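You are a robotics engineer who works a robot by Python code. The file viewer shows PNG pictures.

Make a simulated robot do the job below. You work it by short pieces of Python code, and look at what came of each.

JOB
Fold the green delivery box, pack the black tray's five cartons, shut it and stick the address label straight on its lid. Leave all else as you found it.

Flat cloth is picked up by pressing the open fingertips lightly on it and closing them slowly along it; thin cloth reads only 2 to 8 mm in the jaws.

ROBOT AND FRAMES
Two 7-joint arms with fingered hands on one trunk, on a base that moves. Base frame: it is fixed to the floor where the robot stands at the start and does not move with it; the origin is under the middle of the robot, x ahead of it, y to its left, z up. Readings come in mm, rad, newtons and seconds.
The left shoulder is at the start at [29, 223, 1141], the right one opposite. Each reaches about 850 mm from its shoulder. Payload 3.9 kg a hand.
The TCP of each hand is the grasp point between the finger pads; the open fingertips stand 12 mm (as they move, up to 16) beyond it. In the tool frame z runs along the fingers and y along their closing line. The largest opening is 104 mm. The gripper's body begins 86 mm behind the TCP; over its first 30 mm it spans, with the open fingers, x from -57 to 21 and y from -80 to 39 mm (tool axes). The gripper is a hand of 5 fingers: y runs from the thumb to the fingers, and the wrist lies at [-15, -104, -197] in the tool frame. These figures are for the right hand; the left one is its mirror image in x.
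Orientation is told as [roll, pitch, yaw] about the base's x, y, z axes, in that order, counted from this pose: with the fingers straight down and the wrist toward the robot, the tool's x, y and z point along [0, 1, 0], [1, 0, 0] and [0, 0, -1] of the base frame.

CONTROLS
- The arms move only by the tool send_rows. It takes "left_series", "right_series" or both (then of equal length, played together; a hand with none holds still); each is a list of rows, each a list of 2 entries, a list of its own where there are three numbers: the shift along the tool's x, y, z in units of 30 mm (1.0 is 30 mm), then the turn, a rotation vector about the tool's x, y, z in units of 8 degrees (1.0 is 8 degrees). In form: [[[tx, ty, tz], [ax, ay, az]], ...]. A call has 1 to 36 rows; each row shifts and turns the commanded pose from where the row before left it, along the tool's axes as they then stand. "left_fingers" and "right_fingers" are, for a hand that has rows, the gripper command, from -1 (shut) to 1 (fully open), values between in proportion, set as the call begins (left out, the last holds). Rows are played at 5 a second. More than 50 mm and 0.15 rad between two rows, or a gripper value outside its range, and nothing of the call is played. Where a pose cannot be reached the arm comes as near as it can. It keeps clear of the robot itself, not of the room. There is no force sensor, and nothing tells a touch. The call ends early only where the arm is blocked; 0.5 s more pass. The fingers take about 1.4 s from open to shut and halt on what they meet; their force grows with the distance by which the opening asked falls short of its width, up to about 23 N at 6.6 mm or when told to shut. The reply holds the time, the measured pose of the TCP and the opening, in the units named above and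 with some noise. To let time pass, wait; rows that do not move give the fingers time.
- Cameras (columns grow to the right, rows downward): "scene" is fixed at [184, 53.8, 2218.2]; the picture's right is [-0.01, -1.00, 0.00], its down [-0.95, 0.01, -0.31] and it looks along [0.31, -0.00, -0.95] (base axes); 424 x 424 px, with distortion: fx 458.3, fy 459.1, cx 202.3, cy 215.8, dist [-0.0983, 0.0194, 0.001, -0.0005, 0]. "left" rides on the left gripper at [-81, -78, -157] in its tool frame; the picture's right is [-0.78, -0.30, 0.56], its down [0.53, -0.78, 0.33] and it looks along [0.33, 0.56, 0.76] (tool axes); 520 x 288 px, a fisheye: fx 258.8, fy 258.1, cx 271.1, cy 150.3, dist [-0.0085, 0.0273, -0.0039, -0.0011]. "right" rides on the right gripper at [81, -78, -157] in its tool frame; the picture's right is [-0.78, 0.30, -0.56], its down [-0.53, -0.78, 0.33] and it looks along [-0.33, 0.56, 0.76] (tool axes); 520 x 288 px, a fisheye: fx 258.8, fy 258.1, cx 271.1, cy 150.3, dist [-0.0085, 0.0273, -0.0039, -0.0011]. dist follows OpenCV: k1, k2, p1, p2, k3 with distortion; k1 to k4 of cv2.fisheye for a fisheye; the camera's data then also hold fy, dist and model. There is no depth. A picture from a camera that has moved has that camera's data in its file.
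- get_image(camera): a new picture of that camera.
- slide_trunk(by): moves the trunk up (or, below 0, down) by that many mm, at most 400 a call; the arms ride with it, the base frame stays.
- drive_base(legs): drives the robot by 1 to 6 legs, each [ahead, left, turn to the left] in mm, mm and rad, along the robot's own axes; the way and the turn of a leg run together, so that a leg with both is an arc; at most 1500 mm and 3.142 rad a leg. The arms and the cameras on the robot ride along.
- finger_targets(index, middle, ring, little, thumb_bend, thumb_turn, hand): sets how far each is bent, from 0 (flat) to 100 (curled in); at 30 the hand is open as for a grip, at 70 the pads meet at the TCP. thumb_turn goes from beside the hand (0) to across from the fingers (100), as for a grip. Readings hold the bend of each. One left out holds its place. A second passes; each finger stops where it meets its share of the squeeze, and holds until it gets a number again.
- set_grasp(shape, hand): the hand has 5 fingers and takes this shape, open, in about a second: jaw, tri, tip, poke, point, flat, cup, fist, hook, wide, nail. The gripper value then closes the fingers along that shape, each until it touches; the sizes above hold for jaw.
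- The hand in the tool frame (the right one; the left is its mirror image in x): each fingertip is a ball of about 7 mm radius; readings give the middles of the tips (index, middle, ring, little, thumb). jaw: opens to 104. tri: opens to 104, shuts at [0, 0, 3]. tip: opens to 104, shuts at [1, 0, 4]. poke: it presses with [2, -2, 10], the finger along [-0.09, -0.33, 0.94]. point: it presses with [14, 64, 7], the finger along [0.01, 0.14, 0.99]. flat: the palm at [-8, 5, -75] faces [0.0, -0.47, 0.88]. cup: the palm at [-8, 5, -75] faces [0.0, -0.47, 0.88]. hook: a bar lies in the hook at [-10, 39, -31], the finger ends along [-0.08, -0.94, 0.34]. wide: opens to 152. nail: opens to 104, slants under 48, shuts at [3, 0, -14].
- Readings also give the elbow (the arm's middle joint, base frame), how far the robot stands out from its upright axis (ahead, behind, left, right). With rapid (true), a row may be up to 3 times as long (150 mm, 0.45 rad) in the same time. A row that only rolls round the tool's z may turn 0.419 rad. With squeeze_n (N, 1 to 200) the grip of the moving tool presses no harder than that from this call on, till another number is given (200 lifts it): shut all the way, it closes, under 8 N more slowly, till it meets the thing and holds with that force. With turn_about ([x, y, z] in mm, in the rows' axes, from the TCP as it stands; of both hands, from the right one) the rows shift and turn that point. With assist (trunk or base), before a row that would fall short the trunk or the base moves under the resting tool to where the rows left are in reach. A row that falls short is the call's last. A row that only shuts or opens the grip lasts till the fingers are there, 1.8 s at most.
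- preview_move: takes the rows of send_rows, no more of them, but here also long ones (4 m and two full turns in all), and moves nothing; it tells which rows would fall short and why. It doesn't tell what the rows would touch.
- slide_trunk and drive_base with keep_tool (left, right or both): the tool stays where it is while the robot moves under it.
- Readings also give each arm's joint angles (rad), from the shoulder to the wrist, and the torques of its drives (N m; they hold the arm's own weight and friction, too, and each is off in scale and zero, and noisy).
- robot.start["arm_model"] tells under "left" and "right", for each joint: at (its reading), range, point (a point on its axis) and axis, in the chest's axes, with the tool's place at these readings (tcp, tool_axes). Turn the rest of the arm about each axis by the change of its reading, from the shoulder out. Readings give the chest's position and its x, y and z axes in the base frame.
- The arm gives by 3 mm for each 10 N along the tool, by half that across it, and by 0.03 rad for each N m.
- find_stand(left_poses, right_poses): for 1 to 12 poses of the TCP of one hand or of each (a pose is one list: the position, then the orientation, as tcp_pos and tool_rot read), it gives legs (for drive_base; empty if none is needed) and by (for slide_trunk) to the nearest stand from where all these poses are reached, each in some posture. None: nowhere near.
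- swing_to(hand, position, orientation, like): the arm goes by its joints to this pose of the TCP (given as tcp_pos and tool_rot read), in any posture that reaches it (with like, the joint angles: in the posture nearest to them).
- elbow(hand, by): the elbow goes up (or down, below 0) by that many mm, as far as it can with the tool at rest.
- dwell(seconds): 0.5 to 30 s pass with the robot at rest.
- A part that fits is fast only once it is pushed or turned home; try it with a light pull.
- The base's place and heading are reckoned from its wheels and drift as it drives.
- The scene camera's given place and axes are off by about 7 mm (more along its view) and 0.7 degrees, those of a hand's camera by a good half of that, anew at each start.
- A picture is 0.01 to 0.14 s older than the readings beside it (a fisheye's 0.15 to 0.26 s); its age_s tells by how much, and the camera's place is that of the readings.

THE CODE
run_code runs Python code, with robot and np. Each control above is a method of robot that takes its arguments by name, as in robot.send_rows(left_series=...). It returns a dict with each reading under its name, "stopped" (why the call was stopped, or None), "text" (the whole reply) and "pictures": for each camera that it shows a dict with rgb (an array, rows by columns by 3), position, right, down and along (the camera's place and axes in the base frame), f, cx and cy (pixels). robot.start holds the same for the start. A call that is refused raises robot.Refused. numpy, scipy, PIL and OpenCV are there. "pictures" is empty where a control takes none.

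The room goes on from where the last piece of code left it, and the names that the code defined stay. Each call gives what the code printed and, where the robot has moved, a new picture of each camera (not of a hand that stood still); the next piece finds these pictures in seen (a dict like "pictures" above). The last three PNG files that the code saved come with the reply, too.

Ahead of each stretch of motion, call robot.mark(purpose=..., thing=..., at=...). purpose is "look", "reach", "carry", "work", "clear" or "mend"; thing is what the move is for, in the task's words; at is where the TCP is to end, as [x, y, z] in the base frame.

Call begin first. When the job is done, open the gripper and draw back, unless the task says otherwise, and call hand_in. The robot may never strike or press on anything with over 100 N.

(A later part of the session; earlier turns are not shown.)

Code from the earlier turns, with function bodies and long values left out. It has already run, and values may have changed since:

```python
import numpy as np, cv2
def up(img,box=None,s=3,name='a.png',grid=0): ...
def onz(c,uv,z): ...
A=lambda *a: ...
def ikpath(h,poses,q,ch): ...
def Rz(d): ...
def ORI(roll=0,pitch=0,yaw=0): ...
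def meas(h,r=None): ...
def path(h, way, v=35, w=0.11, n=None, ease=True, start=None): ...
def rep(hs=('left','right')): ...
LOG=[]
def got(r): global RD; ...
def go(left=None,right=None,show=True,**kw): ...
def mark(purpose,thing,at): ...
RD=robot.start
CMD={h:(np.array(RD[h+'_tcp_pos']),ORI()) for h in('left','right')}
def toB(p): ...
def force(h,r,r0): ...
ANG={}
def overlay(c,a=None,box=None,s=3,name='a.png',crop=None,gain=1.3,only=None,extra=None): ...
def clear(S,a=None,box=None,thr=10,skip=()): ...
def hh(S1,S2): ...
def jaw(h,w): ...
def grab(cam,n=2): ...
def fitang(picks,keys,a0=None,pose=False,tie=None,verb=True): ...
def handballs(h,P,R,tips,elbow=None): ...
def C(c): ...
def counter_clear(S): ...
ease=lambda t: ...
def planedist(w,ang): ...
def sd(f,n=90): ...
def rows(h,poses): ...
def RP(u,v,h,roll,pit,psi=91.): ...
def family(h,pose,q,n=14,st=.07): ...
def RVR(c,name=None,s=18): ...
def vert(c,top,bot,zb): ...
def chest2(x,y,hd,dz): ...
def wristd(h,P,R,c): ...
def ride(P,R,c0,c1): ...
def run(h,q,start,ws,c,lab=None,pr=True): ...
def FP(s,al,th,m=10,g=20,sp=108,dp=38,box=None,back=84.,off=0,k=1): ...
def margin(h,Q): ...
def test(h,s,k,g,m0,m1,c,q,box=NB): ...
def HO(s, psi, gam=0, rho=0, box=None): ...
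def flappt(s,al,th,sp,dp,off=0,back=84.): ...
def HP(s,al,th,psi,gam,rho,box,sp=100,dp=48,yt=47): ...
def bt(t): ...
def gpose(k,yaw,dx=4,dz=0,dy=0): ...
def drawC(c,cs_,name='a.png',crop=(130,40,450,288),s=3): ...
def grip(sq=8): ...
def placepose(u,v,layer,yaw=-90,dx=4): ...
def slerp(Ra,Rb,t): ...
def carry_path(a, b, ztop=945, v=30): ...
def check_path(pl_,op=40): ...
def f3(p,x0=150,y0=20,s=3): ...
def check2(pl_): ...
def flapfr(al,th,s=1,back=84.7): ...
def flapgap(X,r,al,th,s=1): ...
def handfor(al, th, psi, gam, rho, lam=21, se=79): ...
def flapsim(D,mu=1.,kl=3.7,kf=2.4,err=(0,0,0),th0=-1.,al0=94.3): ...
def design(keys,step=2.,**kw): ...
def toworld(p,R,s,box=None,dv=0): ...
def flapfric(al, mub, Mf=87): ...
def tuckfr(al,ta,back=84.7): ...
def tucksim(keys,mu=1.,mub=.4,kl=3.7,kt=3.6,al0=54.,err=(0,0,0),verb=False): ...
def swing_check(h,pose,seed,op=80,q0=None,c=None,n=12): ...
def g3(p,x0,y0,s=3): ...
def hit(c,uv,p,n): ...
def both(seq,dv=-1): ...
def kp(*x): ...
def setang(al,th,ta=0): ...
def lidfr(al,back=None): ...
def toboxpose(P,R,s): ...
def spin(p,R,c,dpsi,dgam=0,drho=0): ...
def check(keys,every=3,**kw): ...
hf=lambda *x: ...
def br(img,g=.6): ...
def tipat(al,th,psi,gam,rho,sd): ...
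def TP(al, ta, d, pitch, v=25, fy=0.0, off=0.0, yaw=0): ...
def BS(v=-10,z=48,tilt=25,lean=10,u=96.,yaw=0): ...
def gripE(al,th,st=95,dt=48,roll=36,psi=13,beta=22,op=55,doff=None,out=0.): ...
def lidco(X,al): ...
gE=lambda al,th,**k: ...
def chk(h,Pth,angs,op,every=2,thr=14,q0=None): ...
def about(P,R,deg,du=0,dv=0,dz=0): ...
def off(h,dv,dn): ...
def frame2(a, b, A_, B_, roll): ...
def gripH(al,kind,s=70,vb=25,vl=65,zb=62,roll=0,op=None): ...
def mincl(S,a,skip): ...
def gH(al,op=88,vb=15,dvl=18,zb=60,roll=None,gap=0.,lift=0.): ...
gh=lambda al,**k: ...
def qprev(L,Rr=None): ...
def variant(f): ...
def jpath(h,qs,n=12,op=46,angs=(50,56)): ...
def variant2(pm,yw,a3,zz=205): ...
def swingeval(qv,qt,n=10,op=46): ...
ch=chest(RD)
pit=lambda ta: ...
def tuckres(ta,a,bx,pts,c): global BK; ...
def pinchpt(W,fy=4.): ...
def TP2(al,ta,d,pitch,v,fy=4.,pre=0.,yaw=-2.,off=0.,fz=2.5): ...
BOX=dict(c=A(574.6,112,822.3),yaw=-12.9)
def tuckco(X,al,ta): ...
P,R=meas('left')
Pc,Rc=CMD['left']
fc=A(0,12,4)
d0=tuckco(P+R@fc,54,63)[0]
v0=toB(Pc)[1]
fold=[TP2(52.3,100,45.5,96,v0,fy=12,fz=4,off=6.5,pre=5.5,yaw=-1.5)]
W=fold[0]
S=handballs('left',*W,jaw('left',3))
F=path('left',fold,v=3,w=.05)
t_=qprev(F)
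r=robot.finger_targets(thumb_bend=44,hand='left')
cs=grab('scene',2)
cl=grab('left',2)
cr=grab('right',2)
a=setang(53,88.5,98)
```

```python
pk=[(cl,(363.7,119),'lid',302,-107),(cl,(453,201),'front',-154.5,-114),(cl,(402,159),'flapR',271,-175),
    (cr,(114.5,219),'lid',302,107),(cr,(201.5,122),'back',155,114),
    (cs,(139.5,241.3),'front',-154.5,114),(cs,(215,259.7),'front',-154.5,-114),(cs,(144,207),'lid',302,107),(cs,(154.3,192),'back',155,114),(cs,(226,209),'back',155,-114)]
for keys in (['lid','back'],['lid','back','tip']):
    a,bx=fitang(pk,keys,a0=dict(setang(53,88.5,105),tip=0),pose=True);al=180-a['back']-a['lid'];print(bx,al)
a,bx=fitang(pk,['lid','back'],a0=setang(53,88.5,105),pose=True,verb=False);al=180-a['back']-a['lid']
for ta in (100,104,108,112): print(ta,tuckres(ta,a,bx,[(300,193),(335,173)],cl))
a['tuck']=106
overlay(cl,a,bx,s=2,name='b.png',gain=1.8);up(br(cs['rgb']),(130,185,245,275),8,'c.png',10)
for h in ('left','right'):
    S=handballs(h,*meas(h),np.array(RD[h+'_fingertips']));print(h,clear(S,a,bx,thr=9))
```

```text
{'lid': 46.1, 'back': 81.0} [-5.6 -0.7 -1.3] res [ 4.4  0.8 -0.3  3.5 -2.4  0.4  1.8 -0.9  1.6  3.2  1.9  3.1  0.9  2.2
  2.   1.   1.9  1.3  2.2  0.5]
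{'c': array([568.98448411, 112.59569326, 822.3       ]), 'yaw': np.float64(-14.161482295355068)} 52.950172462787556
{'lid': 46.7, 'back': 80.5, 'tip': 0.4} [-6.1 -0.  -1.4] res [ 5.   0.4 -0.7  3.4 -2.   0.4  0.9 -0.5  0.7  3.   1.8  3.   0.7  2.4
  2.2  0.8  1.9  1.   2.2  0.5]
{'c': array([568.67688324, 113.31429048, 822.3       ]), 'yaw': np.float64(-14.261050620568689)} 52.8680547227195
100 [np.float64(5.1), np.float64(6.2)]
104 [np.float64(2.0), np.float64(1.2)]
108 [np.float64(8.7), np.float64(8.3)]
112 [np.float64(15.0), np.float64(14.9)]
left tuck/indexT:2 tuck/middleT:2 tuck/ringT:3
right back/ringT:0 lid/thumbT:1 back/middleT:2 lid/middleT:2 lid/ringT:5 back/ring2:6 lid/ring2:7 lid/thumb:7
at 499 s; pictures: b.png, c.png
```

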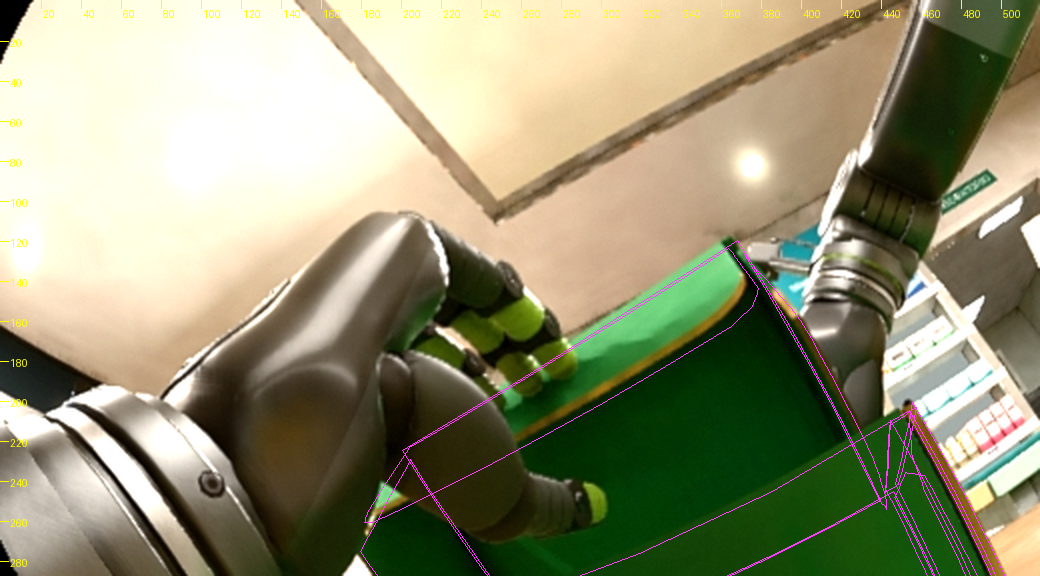

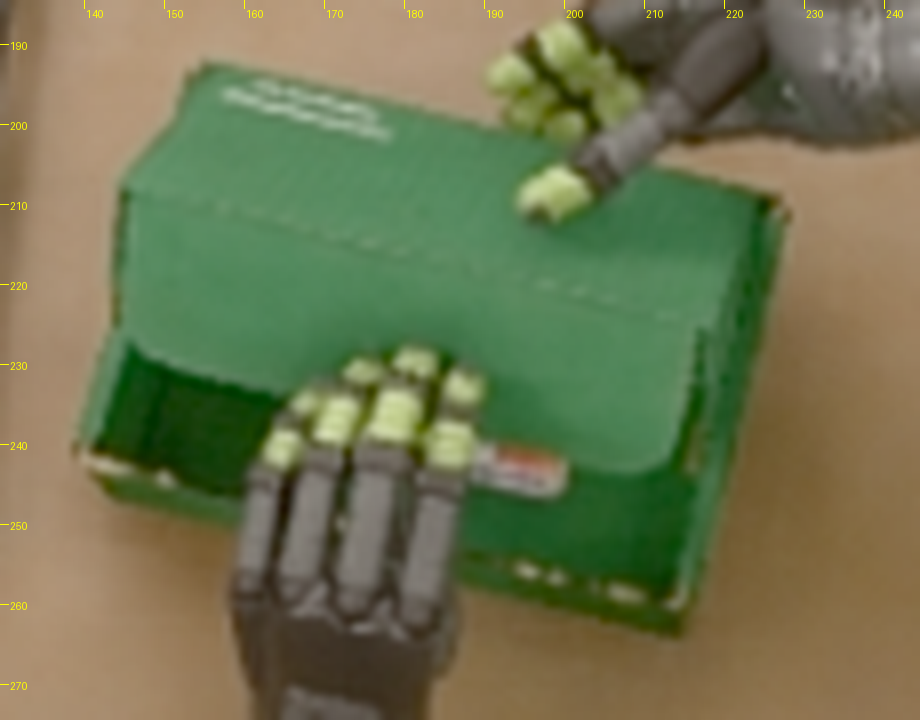

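```python
pts=[onz(C(cs),uv,z) for uv,z in (((139.5,241.3),900.3),((215,259.7),900.3),((154.3,192),900.3),((226,209),900.3),((195,246),853))]
BOX=dict(c=A(572.3,112.8,822.3),yaw=-13.7);BK=83.3
print([toB(p).round(1).tolist() for p in pts],lidfr(50)[0].round(1))
ANG.update(back=BK,front=87,lid=180-BK-53.2,tuck=103)
tl=np.array(RD['left_fingertips']);tr=np.array(RD['right_fingertips'])
for h,t_ in (('left',tl),('right',tr)): print(h,clear(handballs(h,*meas(h),t_),ANG,thr=7))
fc=(tl[0]+tl[1]+tl[2])/3*A(0,1,1);P,R=meas('left');Pc,Rc=CMD['left']
m_=tuckco(P+R@fc,53.2,103);c_=tuckco(Pc+Rc@fc,53.2,103);print(fc,m_,c_)
print('right contacts',[toB(meas('right')[0]+meas('right')[1]@t).round(1).tolist() for t in tr])
def rightat(al,al0=53.2,W0=None,extra=A(0,0,0)):
    W0=W0 or CMDR0;A0=toworld(*gh(al0),-1);A1=toworld(*gh(al),-1);Q=A1[1]@A0[1].T
    return A1[0]+Q@(W0[0]-A0[0])+Rz(BOX['yaw'])@extra,Q@W0[1]
CMDR0=CMD['right'];yw0=np.degrees(np.arctan2(*( (Rz(BOX['yaw']).T@Rc[:,0])[[0,1]]*[-1,1])));print('yaw',yw0)
n=20;s_=np.linspace(0,1,n+1)[1:];e=s_*s_*(3-2*s_)*.5+s_*.5
als=np.interp(e,[0,.3,.55,1],[53.2,47,40,22]);pts_=np.interp(e,[0,.3,.55,.8,1],[96,70,52,46,46]);tas=np.interp(e,[0,1],[103,106])
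L=[TP2(al,ta,c_[0]+1*x,pt,toB(Pc)[1],fy=fc[1],fz=fc[2],off=c_[1],yaw=yw0*(1-x)) for al,ta,pt,x in zip(als,tas,pts_,e)]
Rr=[rightat(al,extra=A(np.interp(al,[22,35,53],[1.5,0,0]),0,2*x)*A(1,1,0)) for al,x in zip(als,e)]
print(np.linalg.norm(L[0][0]-Pc).round(1),np.linalg.norm(Rr[0][0]-CMDR0[0]).round(1))
dl=P-Pc;dr=meas('right')[0]-CMDR0[0]
ol=ikpath('left',L,RD['left_joint angles'],ch);or_=ikpath('right',Rr,RD['right_joint angles'],ch)
for i in list(range(1,n,2)):
    a=setang(als[i],88.5,tas[i]);Sl=handballs('left',L[i][0]+dl,L[i][1],tl,ol[i][2]);Sr=handballs('right',Rr[i][0]+dr,Rr[i][1],tr,or_[i][2])
    print(round(als[i]),round(pts_[i]),toB(L[i][0]+L[i][1]@fc+dl).round(),'|',clear(Sl,a,thr=9),'|',clear(Sr,a,thr=3),hh(Sl,Sr),counter_clear(Sr))
print(qprev(L,Rr))
```

```text
[[-73.7, 121.6, 78.0], [-77.5, -110.5, 78.0], [88.1, 118.8, 78.0], [83.6, -108.9, 78.0], [-39.1, -39.8, 30.7]] [85.7  0.  78. ]
left tuck/middleT:-1 tuck/indexT:0 tuck/ringT:1
right back/ringT:0 lid/thumbT:0 back/middleT:2 lid/middleT:2 lid/ringT:5 back/ring2:6 lid/thumb:6
[ 0.         14.8         3.63333333] [ 46.9   7.5 -18.3] [ 45.1   5.7 -17.2]
right contacts [[101.9, -2.8, 89.1], [95.6, -11.8, 77.8], [92.4, -24.0, 66.1], [100.5, -46.5, 55.5], [35.4, -34.5, 158.4]]
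yaw -0.7000000000000017
1.9 0.6
52 90 [-40. -18. 162.] | tuck/middleT:-1 tuck/indexT:0 tuck/ringT:1 tuck/index2:8 tuck/middle2:9 | back/ringT:0 back/middleT:1 lid/middleT:1 lid/thumbT:1 indexT-thumbT:60 (139, 'fore')
50 83 [-43. -18. 158.] | tuck/middleT:-2 tuck/indexT:0 tuck/ringT:2 tuck/index2:8 tuck/middle2:8 | back/ringT:0 back/middleT:1 lid/middleT:1 lid/thumbT:1 indexT-thumbT:60 (135, 'fore')
48 74 [-46. -18. 152.] | tuck/middleT:-2 tuck/indexT:0 tuck/ringT:2 tuck/middle2:6 tuck/index2:8 | back/ringT:0 back/middleT:1 lid/middleT:1 lid/thumbT:1 indexT-thumbT:60 (132, 'fore')
45 65 [-49. -18. 145.] | tuck/middleT:-3 tuck/indexT:0 tuck/ringT:3 tuck/middle2:5 tuck/index2:7 | back/middleT:0 back/ringT:0 lid/middleT:0 lid/thumbT:1 indexT-thumbT:59 (127, 'fore')
41 56 [-53. -18. 137.] | tuck/middleT:-3 tuck/indexT:0 tuck/middle2:3 tuck/ringT:4 tuck/index2:6 front/thumbT:7 | back/middleT:-1 lid/middleT:-1 back/ringT:0 lid/thumbT:1 indexT-thumbT:59 (122, 'fore')
37 50 [-57. -18. 126.] | tuck/middleT:-3 tuck/indexT:0 tuck/middle2:1 tuck/ringT:4 tuck/index2:5 front/thumbT:6 tuck/ring2:8 | back/middleT:-1 lid/middleT:-1 back/ringT:0 lid/thumbT:1 indexT-thumbT:59 (115, 'fore')
32 47 [-60. -18. 114.] | tuck/middleT:-3 tuck/indexT:0 tuck/middle2:0 tuck/index2:4 tuck/ringT:4 tuck/ring2:7 front/thumbT:9 | back/middleT:-2 lid/middleT:-2 back/ringT:0 lid/thumbT:1 middle2-thumbT:58 (110, 'fore')
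28 46 [-62. -18. 103.] | tuck/middleT:-3 tuck/middle2:-1 tuck/indexT:0 tuck/index2:3 tuck/ringT:4 tuck/middle1:5 lid/middle1:6 tuck/ring2:6 lid/middle2:7 | back/middleT:-2 lid/middleT:-2 back/ringT:0 lid/thumbT:1 middle2-thumbT:56 (105, 'fore')
25 46 [-63. -18.  94.] | tuck/middleT:-3 tuck/middle2:-2 tuck/indexT:0 tuck/index2:3 tuck/middle1:3 lid/middle1:4 tuck/ringT:4 lid/middle2:5 tuck/ring2:6 | back/middleT:-2 lid/middleT:-2 back/ringT:1 lid/thumbT:1 middle2-thumbT:54 (101, 'fore')
22 46 [-64. -18.  88.] | tuck/middle2:-3 tuck/middleT:-3 tuck/indexT:0 tuck/middle1:1 lid/middle1:2 tuck/index2:2 lid/middle2:3 tuck/ringT:4 tuck/ring2:5 | back/middleT:-3 lid/middleT:-3 back/ringT:1 lid/thumbT:1 middle1-thumbT:53 (99, 'fore')
every row is in reach
at 499 s; pictures: scene
```

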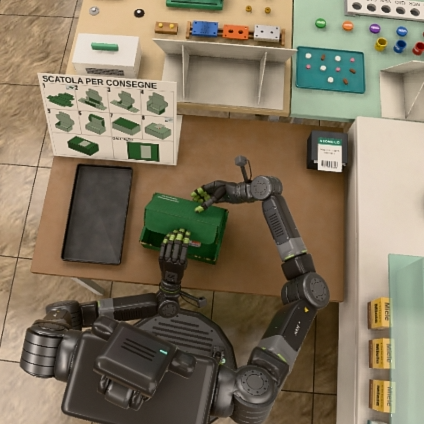

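```python
BOX=dict(c=A(572.3,112.8,822.3),yaw=-14.1)
c_=tuckco(Pc+Rc@fc,53.2,103);yw0=np.degrees(np.arctan2(*((Rz(BOX['yaw']).T@Rc[:,0])[[0,1]]*[-1,1])));vL=toB(Pc)[1]
def leftat(al,pt,ta=103,dd=0.,yaw=0.): return TP2(al,ta,c_[0]+dd,pt,vL,fy=fc[1],fz=fc[2],off=c_[1],yaw=yaw)
rx=lambda al:A(np.interp(al,[22,40,53],[3,.7,0]),0,0)
n=16;s_=np.linspace(0,1,n+1)[1:];e=s_*s_*(3-2*s_)*.6+s_*.4
als=np.interp(e,[0,.4,.7,1],[53.2,47,40,30]);pts_=np.interp(e,[0,.4,.7,1],[96,70,53,49])
L=[leftat(al,pt,dd=1.5*x,yaw=yw0*(1-x)) for al,pt,x in zip(als,pts_,e)];Rr=[rightat(al,extra=rx(al)) for al in als]
t_=qprev(L,Rr);print(t_)
if 'every row' in t_:
    mark('work','lid of the green delivery box',L[-1][0])
    r=go(left=L,right=Rr)
    cs=grab('scene',2);cl=grab('left',2);cr=grab('right',2);a=setang(30,88.5,104)
    overlay(cs,a,BOX,s=4,name='a.png',crop=(70,120,310,320));overlay(cl,a,BOX,s=2,name='b.png',gain=1.8);overlay(cr,a,BOX,s=2,name='c.png',gain=1.5)
```

```text
every row is in reach
t 502.9 stopped None
left tcp [495.1 113.6 923. ] rpy [ -0.2 -49.  -13.9] err [-2.1 -0.   0.9] [-0.1 -0.   0. ] w 40.7 elbow [224.7, 467.9, 897.1]
   q [-0.012, 0.276, -1.091, 2.147, 1.901, 1.162, -1.948] tau [4.79, -2.22, 1.67, 5.5, -0.66, -0.37, -0.01] bend [64.0, 63.0, 66.0, 68.0, 47.0, 100.0]
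   tips [[-6.1, 14.1, 4.0], [12.6, 15.6, 5.1], [27.9, 12.8, 0.3], [41.4, 13.0, -12.2], [3.8, -40.0, 3.3]]
right tcp [618.2  77.7 932.6] rpy [60.8 26.2  5.2] err [ 0.9 -2.8  1. ] [ 0.2 -0.6 -0.2] w 84.9 elbow [303.9, -232.4, 1038.3]
   q [0.869, 0.518, -0.953, 1.447, 1.58, -0.995, 0.829] tau [13.02, 2.67, 4.9, 3.82, 0.49, -0.1, -0.06] bend [38.0, 37.0, 36.0, 27.0, 37.0, 98.0]
   tips [[6.8, 48.2, 3.8], [-9.8, 51.0, 3.4], [-27.2, 51.0, 0.5], [-43.3, 59.9, -20.1], [1.5, -50.3, 3.0]]
at 503 s; pictures: scene, right, left, a.png, b.png, c.png
```

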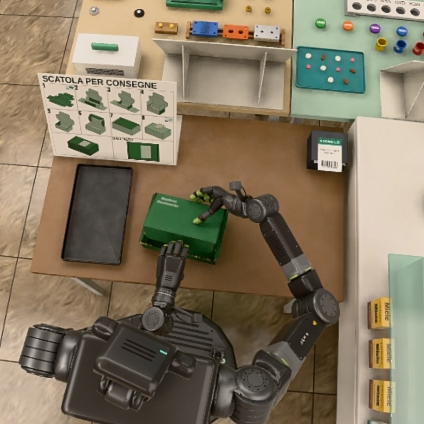

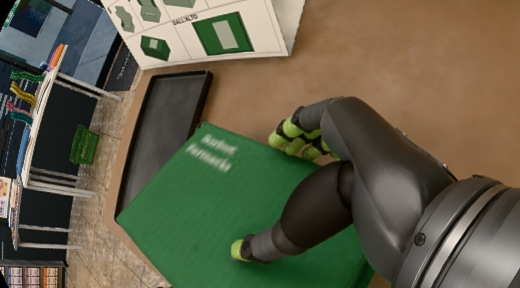

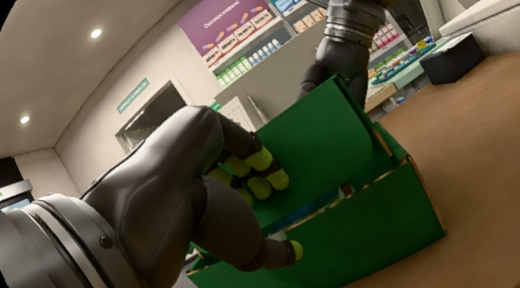

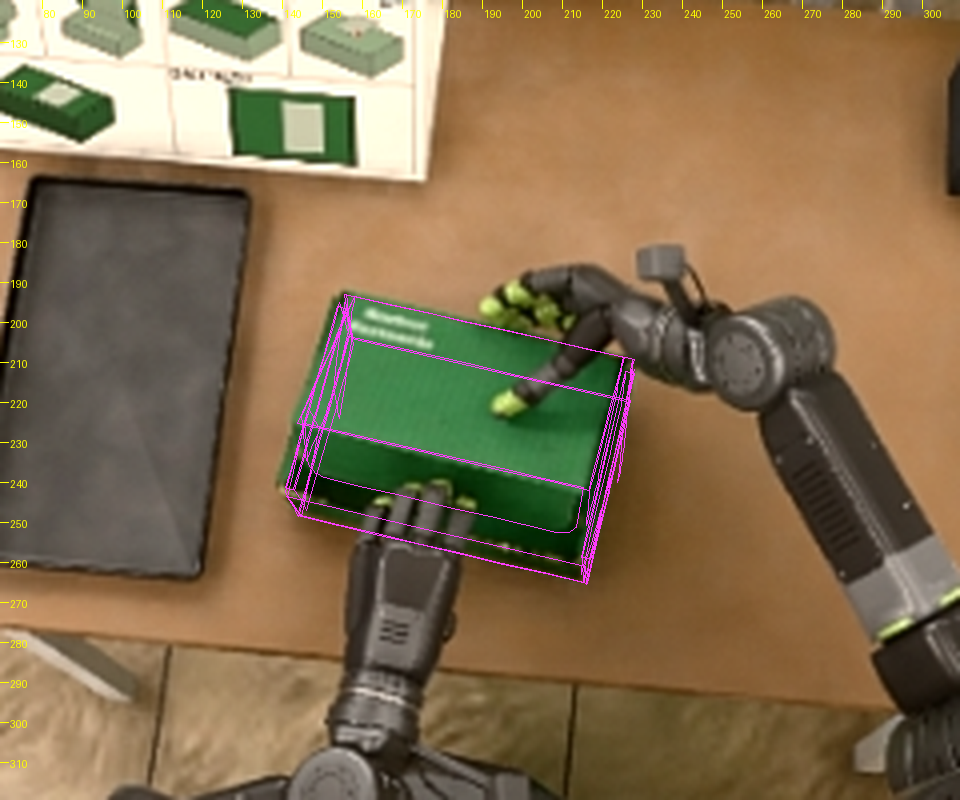

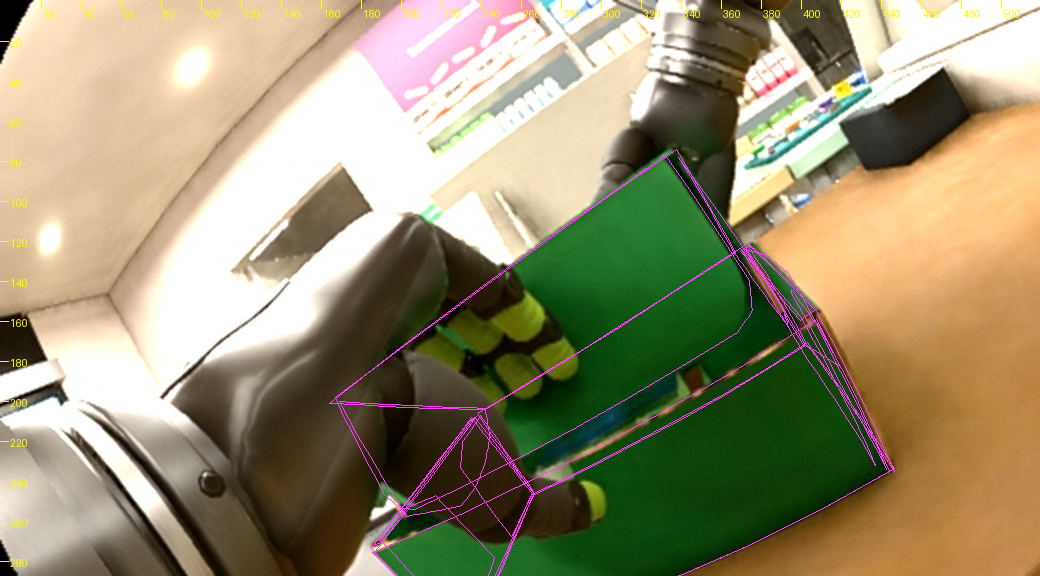

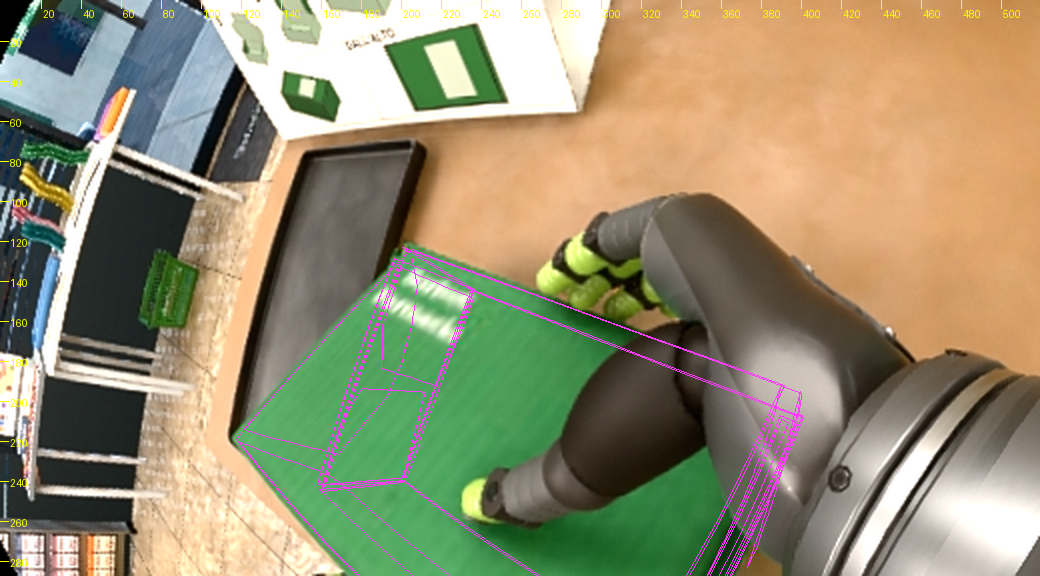

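```python
tl=np.array(RD['left_fingertips']);tr=np.array(RD['right_fingertips'])
rx=lambda al:A(np.interp(al,[10,22,40,53],[6,3,.7,0]),0,np.interp(al,[10,22],[.7,0]))
la=[leftat(27,50,dd=1.5),leftat(23.5,52,dd=1.),leftat(20.5,54,dd=0.)]
Qb=Rz(BOX['yaw']);Pe,Re=la[-1]
lb=[(Pe+Qb@A(-8,0,3),Re),(Pe+Qb@A(-20,0,12),Re),(Pe+Qb@A(-27,0,24),Re)]
L=la+lb;alr=[27,23.5,20.5,18,15.5,13];Rr=[rightat(al,extra=rx(al)) for al in alr]
dl=meas('left')[0]-CMD['left'][0];dr=meas('right')[0]-CMD['right'][0]
for W,V,al,ta in zip(L,Rr,alr,(104,104,104,98,96,95)):
    a=setang(al,88.5,ta);Sl=handballs('left',W[0]+dl,W[1],tl);Sr=handballs('right',V[0]+dr,V[1],tr)
    print(al,toB(W[0]+W[1]@fc+dl).round(),clear(Sl,a,thr=8),'|',clear(Sr,a,thr=6),hh(Sl,Sr))
for al in (8,3,-1):
    V=rightat(al,extra=rx(al));print(al,clear(handballs('right',V[0]+dr,V[1],tr),setang(al,88.5,91),thr=6))
```

```text
27 [-64. -18. 102.] tuck/middleT:-1 tuck/indexT:1 tuck/middle2:1 tuck/index2:5 tuck/ringT:5 tuck/ring2:7 | back/middleT:-2 back/ringT:-2 lid/middleT:-2 lid/thumbT:2 back/ring2:3 lid/ring2:4 lid/ringT:4 back/middle2:6 lid/middle2:6 middle2-thumbT:61
23.5 [-65. -18.  93.] tuck/middleT:-1 tuck/indexT:1 tuck/middle2:1 tuck/ringT:4 tuck/index2:5 tuck/ring2:7 tuck/middle1:8 | back/middleT:-2 lid/middleT:-2 back/ringT:-1 lid/thumbT:2 back/ring2:3 lid/ring2:4 lid/ringT:5 back/middle2:6 lid/middle2:6 middle2-thumbT:61
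20.5 [-65. -18.  86.] tuck/middleT:-1 tuck/indexT:0 tuck/middle2:1 tuck/index2:4 tuck/ringT:4 front/ringT:7 lid/middle1:7 tuck/middle1:7 tuck/ring2:7 | back/middleT:-2 lid/middleT:-2 back/ringT:-1 lid/thumbT:2 back/ring2:3 lid/ring2:5 lid/ringT:5 back/middle2:6 lid/middle2:6 middle2-thumbT:60
18 [-73. -18.  89.] tuck/middleT:3 front/ringT:5 tuck/indexT:5 front/indexT:6 tuck/middle2:6 front/middleT:7 | back/middleT:-2 lid/middleT:-2 back/ringT:0 lid/thumbT:2 back/ring2:4 lid/ring2:5 back/middle2:6 lid/middle2:6 lid/ringT:6 indexT-thumbT:65
15.5 [-85. -18.  98.]  | back/middleT:-1 lid/middleT:-1 back/ringT:1 lid/thumbT:3 back/ring2:4 lid/ring2:5 back/middle2:6 lid/middle2:6 indexT-thumbT:72
13 [-92. -18. 110.]  | back/middleT:-1 lid/middleT:-1 back/ringT:1 lid/thumbT:3 back/ring2:5 back/middle2:6 lid/middle2:6 lid/ring2:6 indexT-thumbT:77
8 back/middleT:-1 lid/middleT:-1 back/ringT:2 lid/thumbT:2 back/indexT:5 back/middle2:5 back/ring2:5 lid/indexT:5 lid/middle2:5
3 back/middleT:-2 lid/middleT:-2 back/ringT:2 lid/thumbT:2 back/indexT:4 back/middle2:4 lid/indexT:4 lid/middle2:4 back/ring2:5 back/little1:6 lid/ring2:6 lid/little1:6
-1 back/middleT:-3 lid/middleT:-3 lid/thumbT:1 back/indexT:3 back/middle2:3 back/ringT:3 lid/indexT:3 lid/middle2:3 back/ring2:5 back/little1:5 lid/little1:5 lid/ring2:6
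at 503 s; pictures: none, as the robot has not moved
```

```python
L=path('left',la+lb,n=11);
def sample(vals,n):  # right-hand lid angle that keeps step with the left hand's height
    return vals
zl=[toB(W[0]+W[1]@fc) for W in L];print(np.round(zl))
imin=int(np.argmin([z[2] for z in zl]));z0=toB(CMD['left'][0]+CMD['left'][1]@fc)[2]
alr=[np.interp(z[2],[zl[imin][2],z0],[20.3,30]) if i<=imin else np.interp(i,[imin,len(L)-1],[20.3,12]) for i,z in enumerate(zl)];print(np.round(alr,1))
Rr=[rightat(al,extra=rx(al)) for al in alr]
t_=qprev(L,Rr);print(t_)
if 'every row' in t_:
    mark('work','lid of the green delivery box',Rr[-1][0])
    r=go(left=L,right=Rr)
    cs=grab('scene',2);cl=grab('left',2);cr=grab('right',2);a=setang(13,88.5,94)
    overlay(cs,a,BOX,s=4,name='a.png',crop=(70,120,310,320));overlay(cl,a,BOX,s=2,name='b.png',gain=1.8);overlay(cr,a,BOX,s=2,name='c.png',gain=1.5)
```

```text
[[-62. -17. 104.]
 [-62. -17.  99.]
 [-63. -17.  95.]
 [-63. -17.  90.]
 [-63. -17.  85.]
 [-70. -17.  88.]
 [-77. -17.  92.]
 [-82. -17.  96.]
 [-86. -17. 101.]
 [-89. -17. 105.]
 [-90. -17. 109.]]
[28.  26.1 24.2 22.  20.3 18.9 17.5 16.2 14.8 13.4 12. ]
every row is in reach
t 506.1 stopped None
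left tcp [468.  120.5 921.3] rpy [ -0.5 -53.8 -13.9] err [-1.  -0.2 -0.6] [-0.2  0.3 -0.2] w 41.1 elbow [210.6, 481.6, 902.3]
   q [-0.061, 0.319, -1.164, 2.135, 1.716, 1.175, -1.82] tau [3.57, -2.64, 0.35, 6.57, -1.02, -0.31, 0.02] bend [64.0, 61.0, 66.0, 68.0, 47.0, 100.0]
   tips [[-6.1, 14.1, 4.0], [12.3, 16.5, 5.9], [27.9, 12.8, 0.3], [41.4, 13.0, -12.2], [3.7, -41.4, 2.7]]
right tcp [611.   78.6 921.3] rpy [55.6 11.3  3.3] err [ 0.6 -3.7  2.8] [ 0.4 -0.2 -0.3] w 85.0 elbow [274.6, -243.6, 1024.1]
   q [0.773, 0.581, -0.953, 1.607, 1.403, -0.796, 0.764] tau [11.72, 3.64, 4.65, 3.3, -0.13, 0.15, -0.21] bend [38.0, 37.0, 35.0, 29.0, 37.0, 96.0]
   tips [[6.8, 48.2, 3.8], [-11.2, 50.6, 3.4], [-26.9, 53.2, -0.2], [-42.6, 58.7, -19.6], [3.8, -51.9, 2.7]]
at 506 s; pictures: scene, right, left, a.png, b.png, c.png
```

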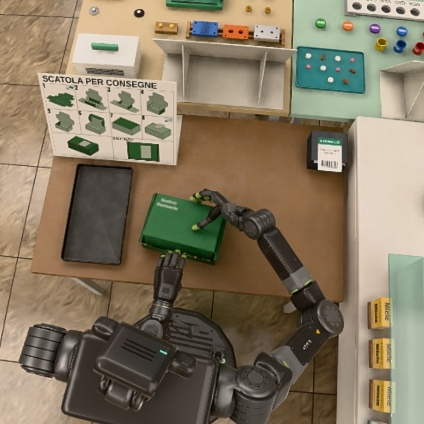

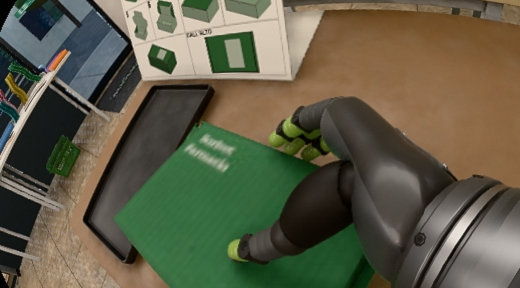

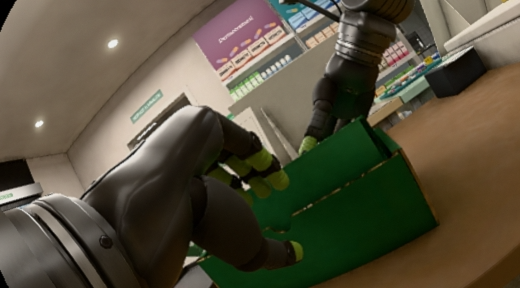

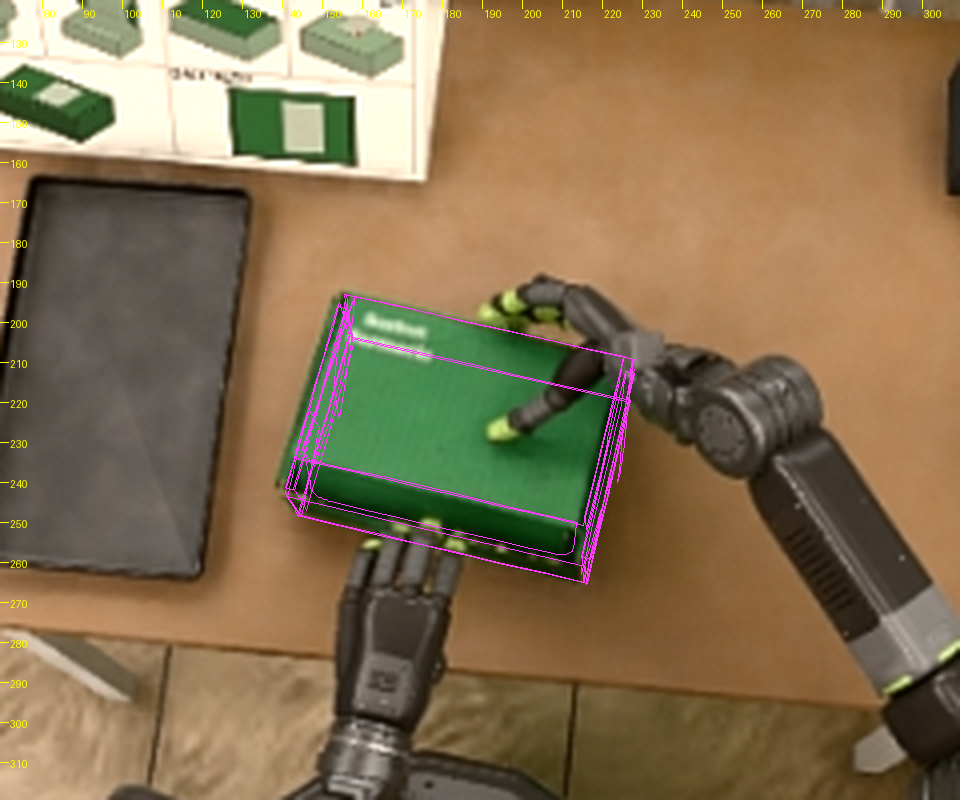

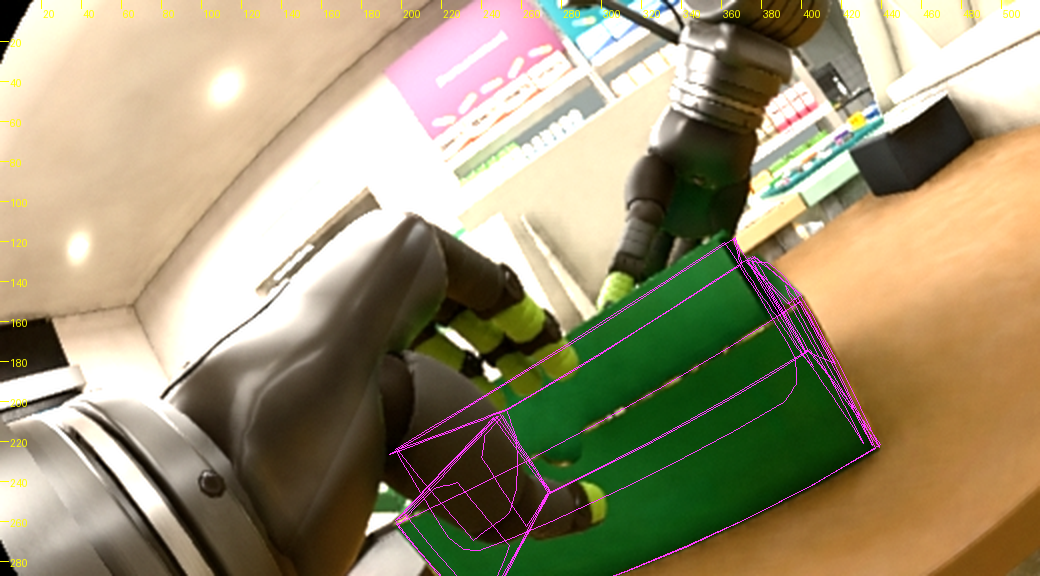

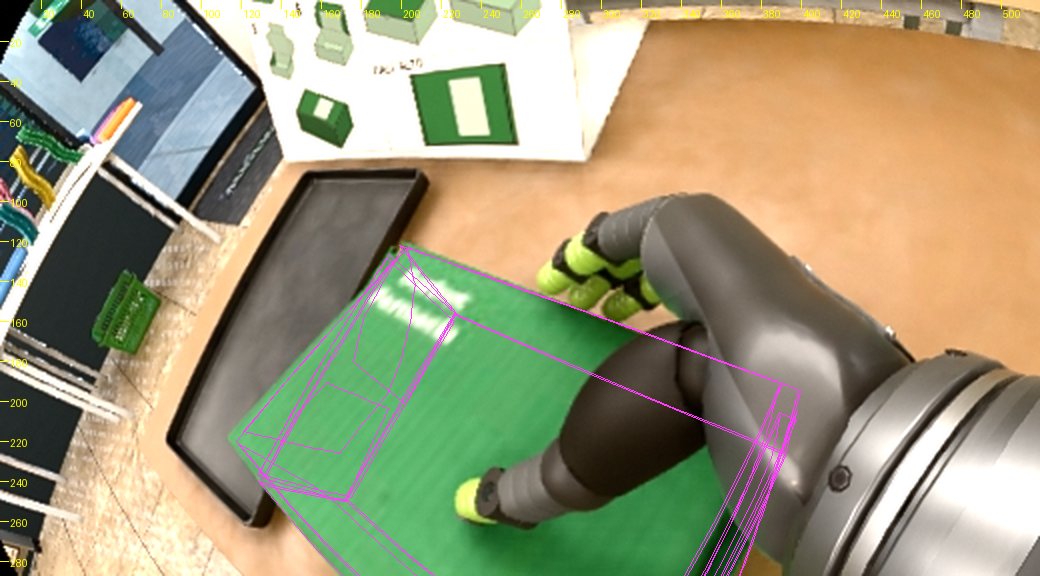

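```python
tl=np.array(RD['left_fingertips']);tr=np.array(RD['right_fingertips']);fcl=A(0,15,5)
def lf(u,z,pt,v=-8):
    R=ORI(0,-pt,0);return BOX['c']+Rz(BOX['yaw'])@(A(u,v,z)-R@fcl),Rz(BOX['yaw'])@R
way=[lf(-80,122,46,-14),lf(-56,122,32),lf(-48,104,26),lf(-48,85,24)]
L=path('left',way,v=9,w=.09);n=len(L)
alr=np.interp(np.arange(n),[0,n*.55,n-1],[11.5,5,0]);Rr=[rightat(al,extra=rx(al)+A(np.interp(al,[0,10],[1.5,0]),0,0)) for al in alr]
for W,V,al in list(zip(L,Rr,alr))[1::2]+[(L[-1],Rr[-1],0)]:
    a=setang(al+2*(al>0),88.5,85);Sl=handballs('left',*W,tl);Sr=handballs('right',V[0]+dr,V[1],tr)
    print(round(al),toB(W[0]+W[1]@fcl).round(),clear(Sl,a,thr=8),'|',clear(Sr,a,thr=3),hh(Sl,Sr))
t_=qprev(L,Rr);print(n,t_)
```

```text
10 [-84. -15. 119.]  | back/middleT:-1 lid/middleT:-1 lid/thumbT:1 indexT-thumbT:68
8 [-72. -12. 123.]  | back/middleT:-1 lid/middleT:-1 lid/thumbT:1 indexT-thumbT:58
6 [-55.  -8. 122.]  | back/middleT:-1 lid/middleT:-1 lid/thumbT:1 indexT-thumbT:44
4 [-48.  -8. 104.] lid/indexT:5 lid/middleT:5 lid/ringT:8 | back/middleT:-1 lid/middleT:-1 lid/thumbT:1 indexT-thumbT:33
1 [-48.  -8.  91.] lid/indexT:-2 lid/middleT:-2 lid/ringT:1 tuck/ringT:4 tuck/indexT:5 lid/index2:7 lid/middle2:7 tuck/middleT:8 | back/middleT:-1 lid/middleT:-1 lid/thumbT:0 index2-thumbT:31
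0 [-48.  -8.  85.] lid/indexT:0 lid/middleT:0 lid/ringT:3 tuck/indexT:7 tuck/ringT:7 | back/middleT:-1 lid/middleT:-1 index2-thumbT:30
11 every row is in reach
at 506 s; pictures: scene
```

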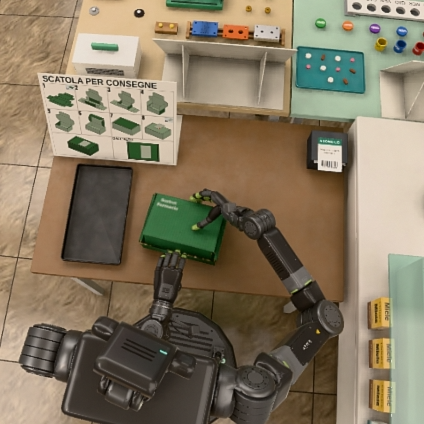

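```python
way[-1]=lf(-48,83,24);L=path('left',way,n=n)
mark('work','lid of the green delivery box',L[-1][0])
r=go(left=L,right=Rr)
cs=grab('scene',2);cl=grab('left',2);cr=grab('right',2);a=setang(0,88.5,80)
overlay(cs,a,BOX,s=4,name='a.png',crop=(70,120,310,320));overlay(cl,a,BOX,s=2,name='b.png',gain=1.8);overlay(cr,a,BOX,s=2,name='c.png',gain=1.5)
P,R=meas('left');print([toB(P+R@np.array(t)).round(1).tolist() for t in RD['left_fingertips']]);P,R=meas('right');print([toB(P+R@np.array(t)).round(1).tolist() for t in RD['right_fingertips']])
```

```text
t 508.8 stopped None
left tcp [508.3 120.8 903.8] rpy [ -0.3 -24.  -14.2] err [-0.2  0.2  0. ] [-0.3  0.1 -0.2] w 41.1 elbow [243.5, 427.7, 894.6]
   q [0.066, 0.152, -0.895, 2.239, 2.498, 1.408, -2.374] tau [5.3, -2.08, 0.38, 5.53, -0.66, -0.37, 0.03] bend [64.0, 61.0, 66.0, 68.0, 47.0, 100.0]
   tips [[-6.1, 14.1, 4.0], [12.3, 16.5, 5.9], [27.9, 12.8, 0.3], [41.4, 13.0, -12.2], [3.7, -41.4, 2.7]]
right tcp [607.8  82.  907.8] rpy [52.   0.9  2.8] err [ 0.1 -1.   0.1] [ 0.  -0.1 -0.3] w 85.0 elbow [258.8, -250.3, 1010.5]
   q [0.71, 0.613, -0.974, 1.679, 1.265, -0.637, 0.71] tau [12.14, 3.79, 5.84, 4.16, 0.13, 0.72, -0.02] bend [38.0, 37.0, 35.0, 29.0, 37.0, 98.0]
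   tips [[6.8, 48.2, 3.8], [-11.3, 49.8, 3.5], [-26.9, 53.2, -0.2], [-42.6, 58.7, -19.6], [1.4, -51.1, 3.6]]
[[-49.5, -14.0, 83.6], [-46.5, 4.4, 82.8], [-52.1, 20.1, 86.3], [-57.0, 33.6, 97.7], [-100.7, -4.1, 62.2]]
[[86.0, -0.3, 87.8], [90.6, -10.8, 73.7], [97.4, -21.9, 63.6], [109.9, -44.1, 63.1], [-8.0, -32.5, 85.2]]
at 509 s; pictures: scene, right, left, a.png, b.png, c.png
```

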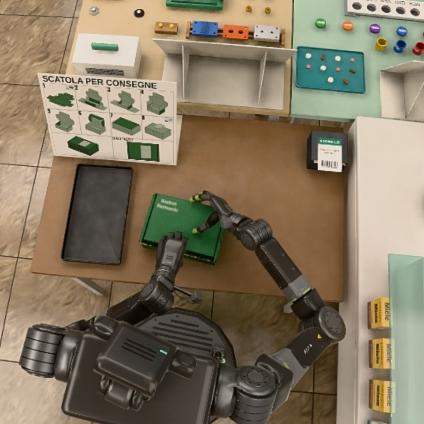

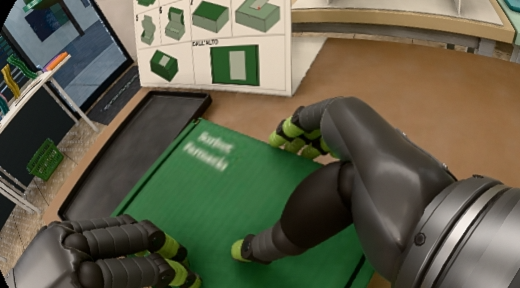

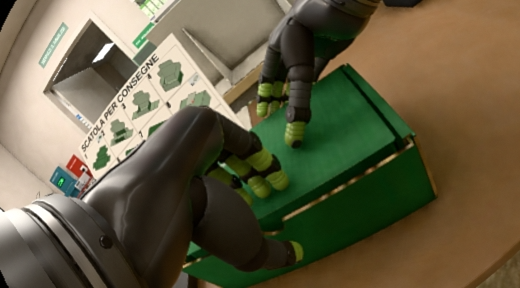

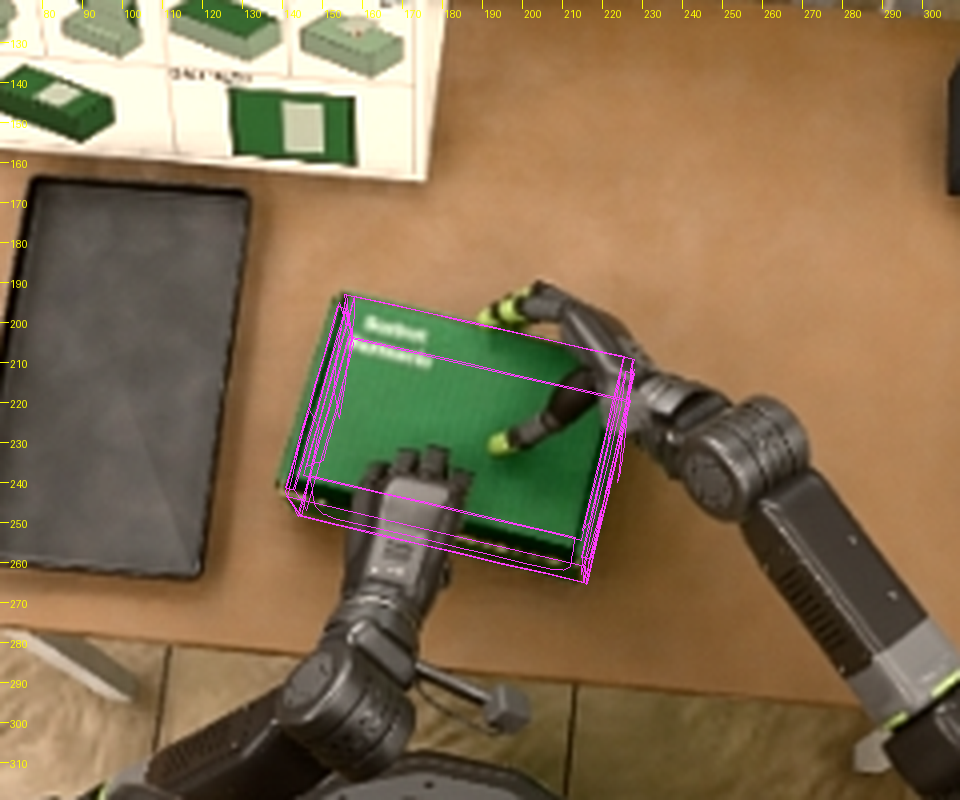

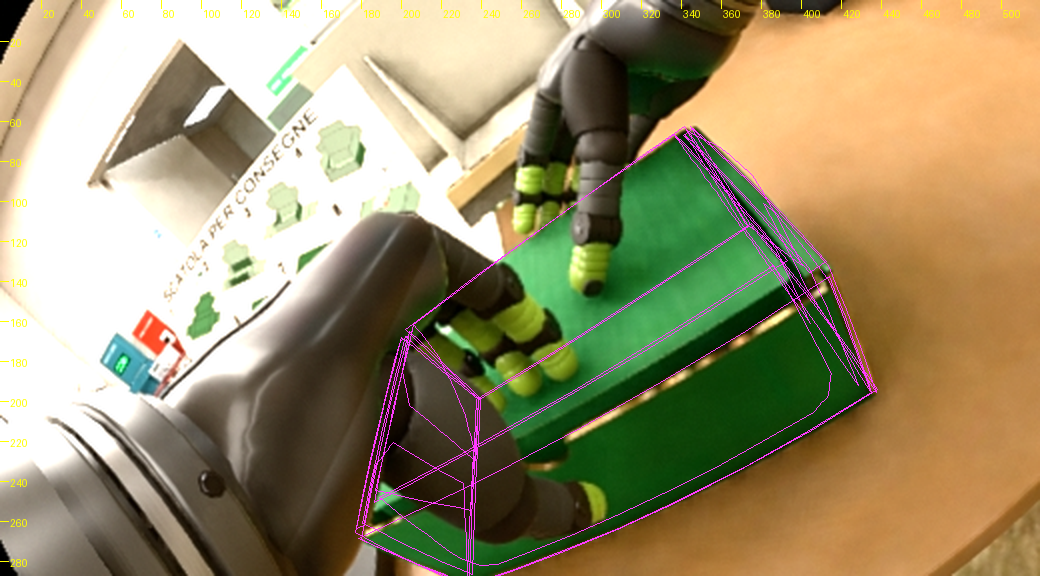

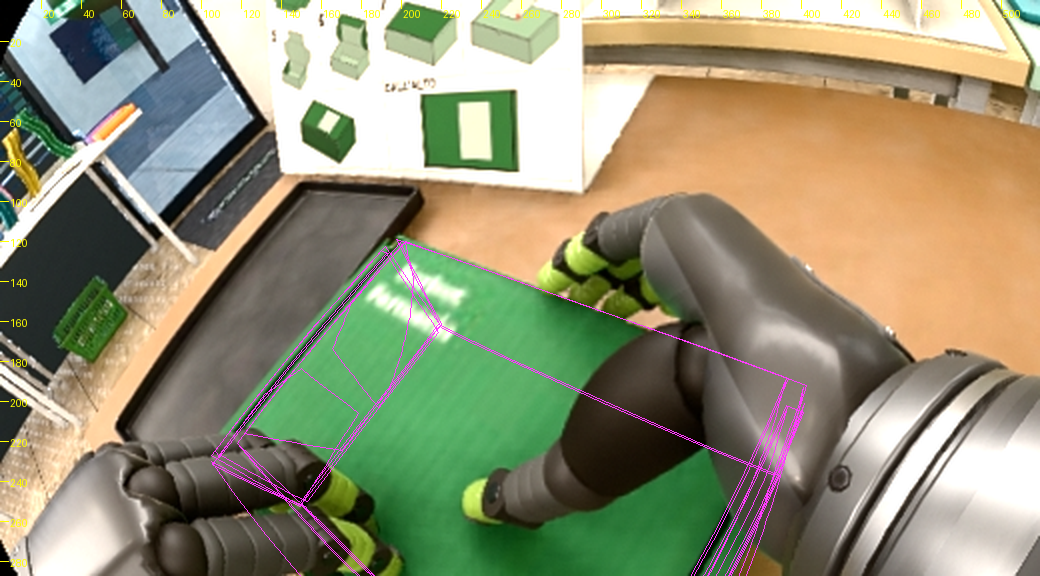

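```python
cl=grab('left',3);cr=grab('right',3);cs=grab('scene',3)
up(br(cl['rgb'],.6),(250,50,460,250),5,'a.png',20);up(br(cr['rgb'],.7),(90,100,400,288),3,'b.png',20);up(br(cs['rgb']),(130,185,245,275),8,'c.png',10)
```

```text
at 509 s; pictures: a.png, b.png, c.png
```

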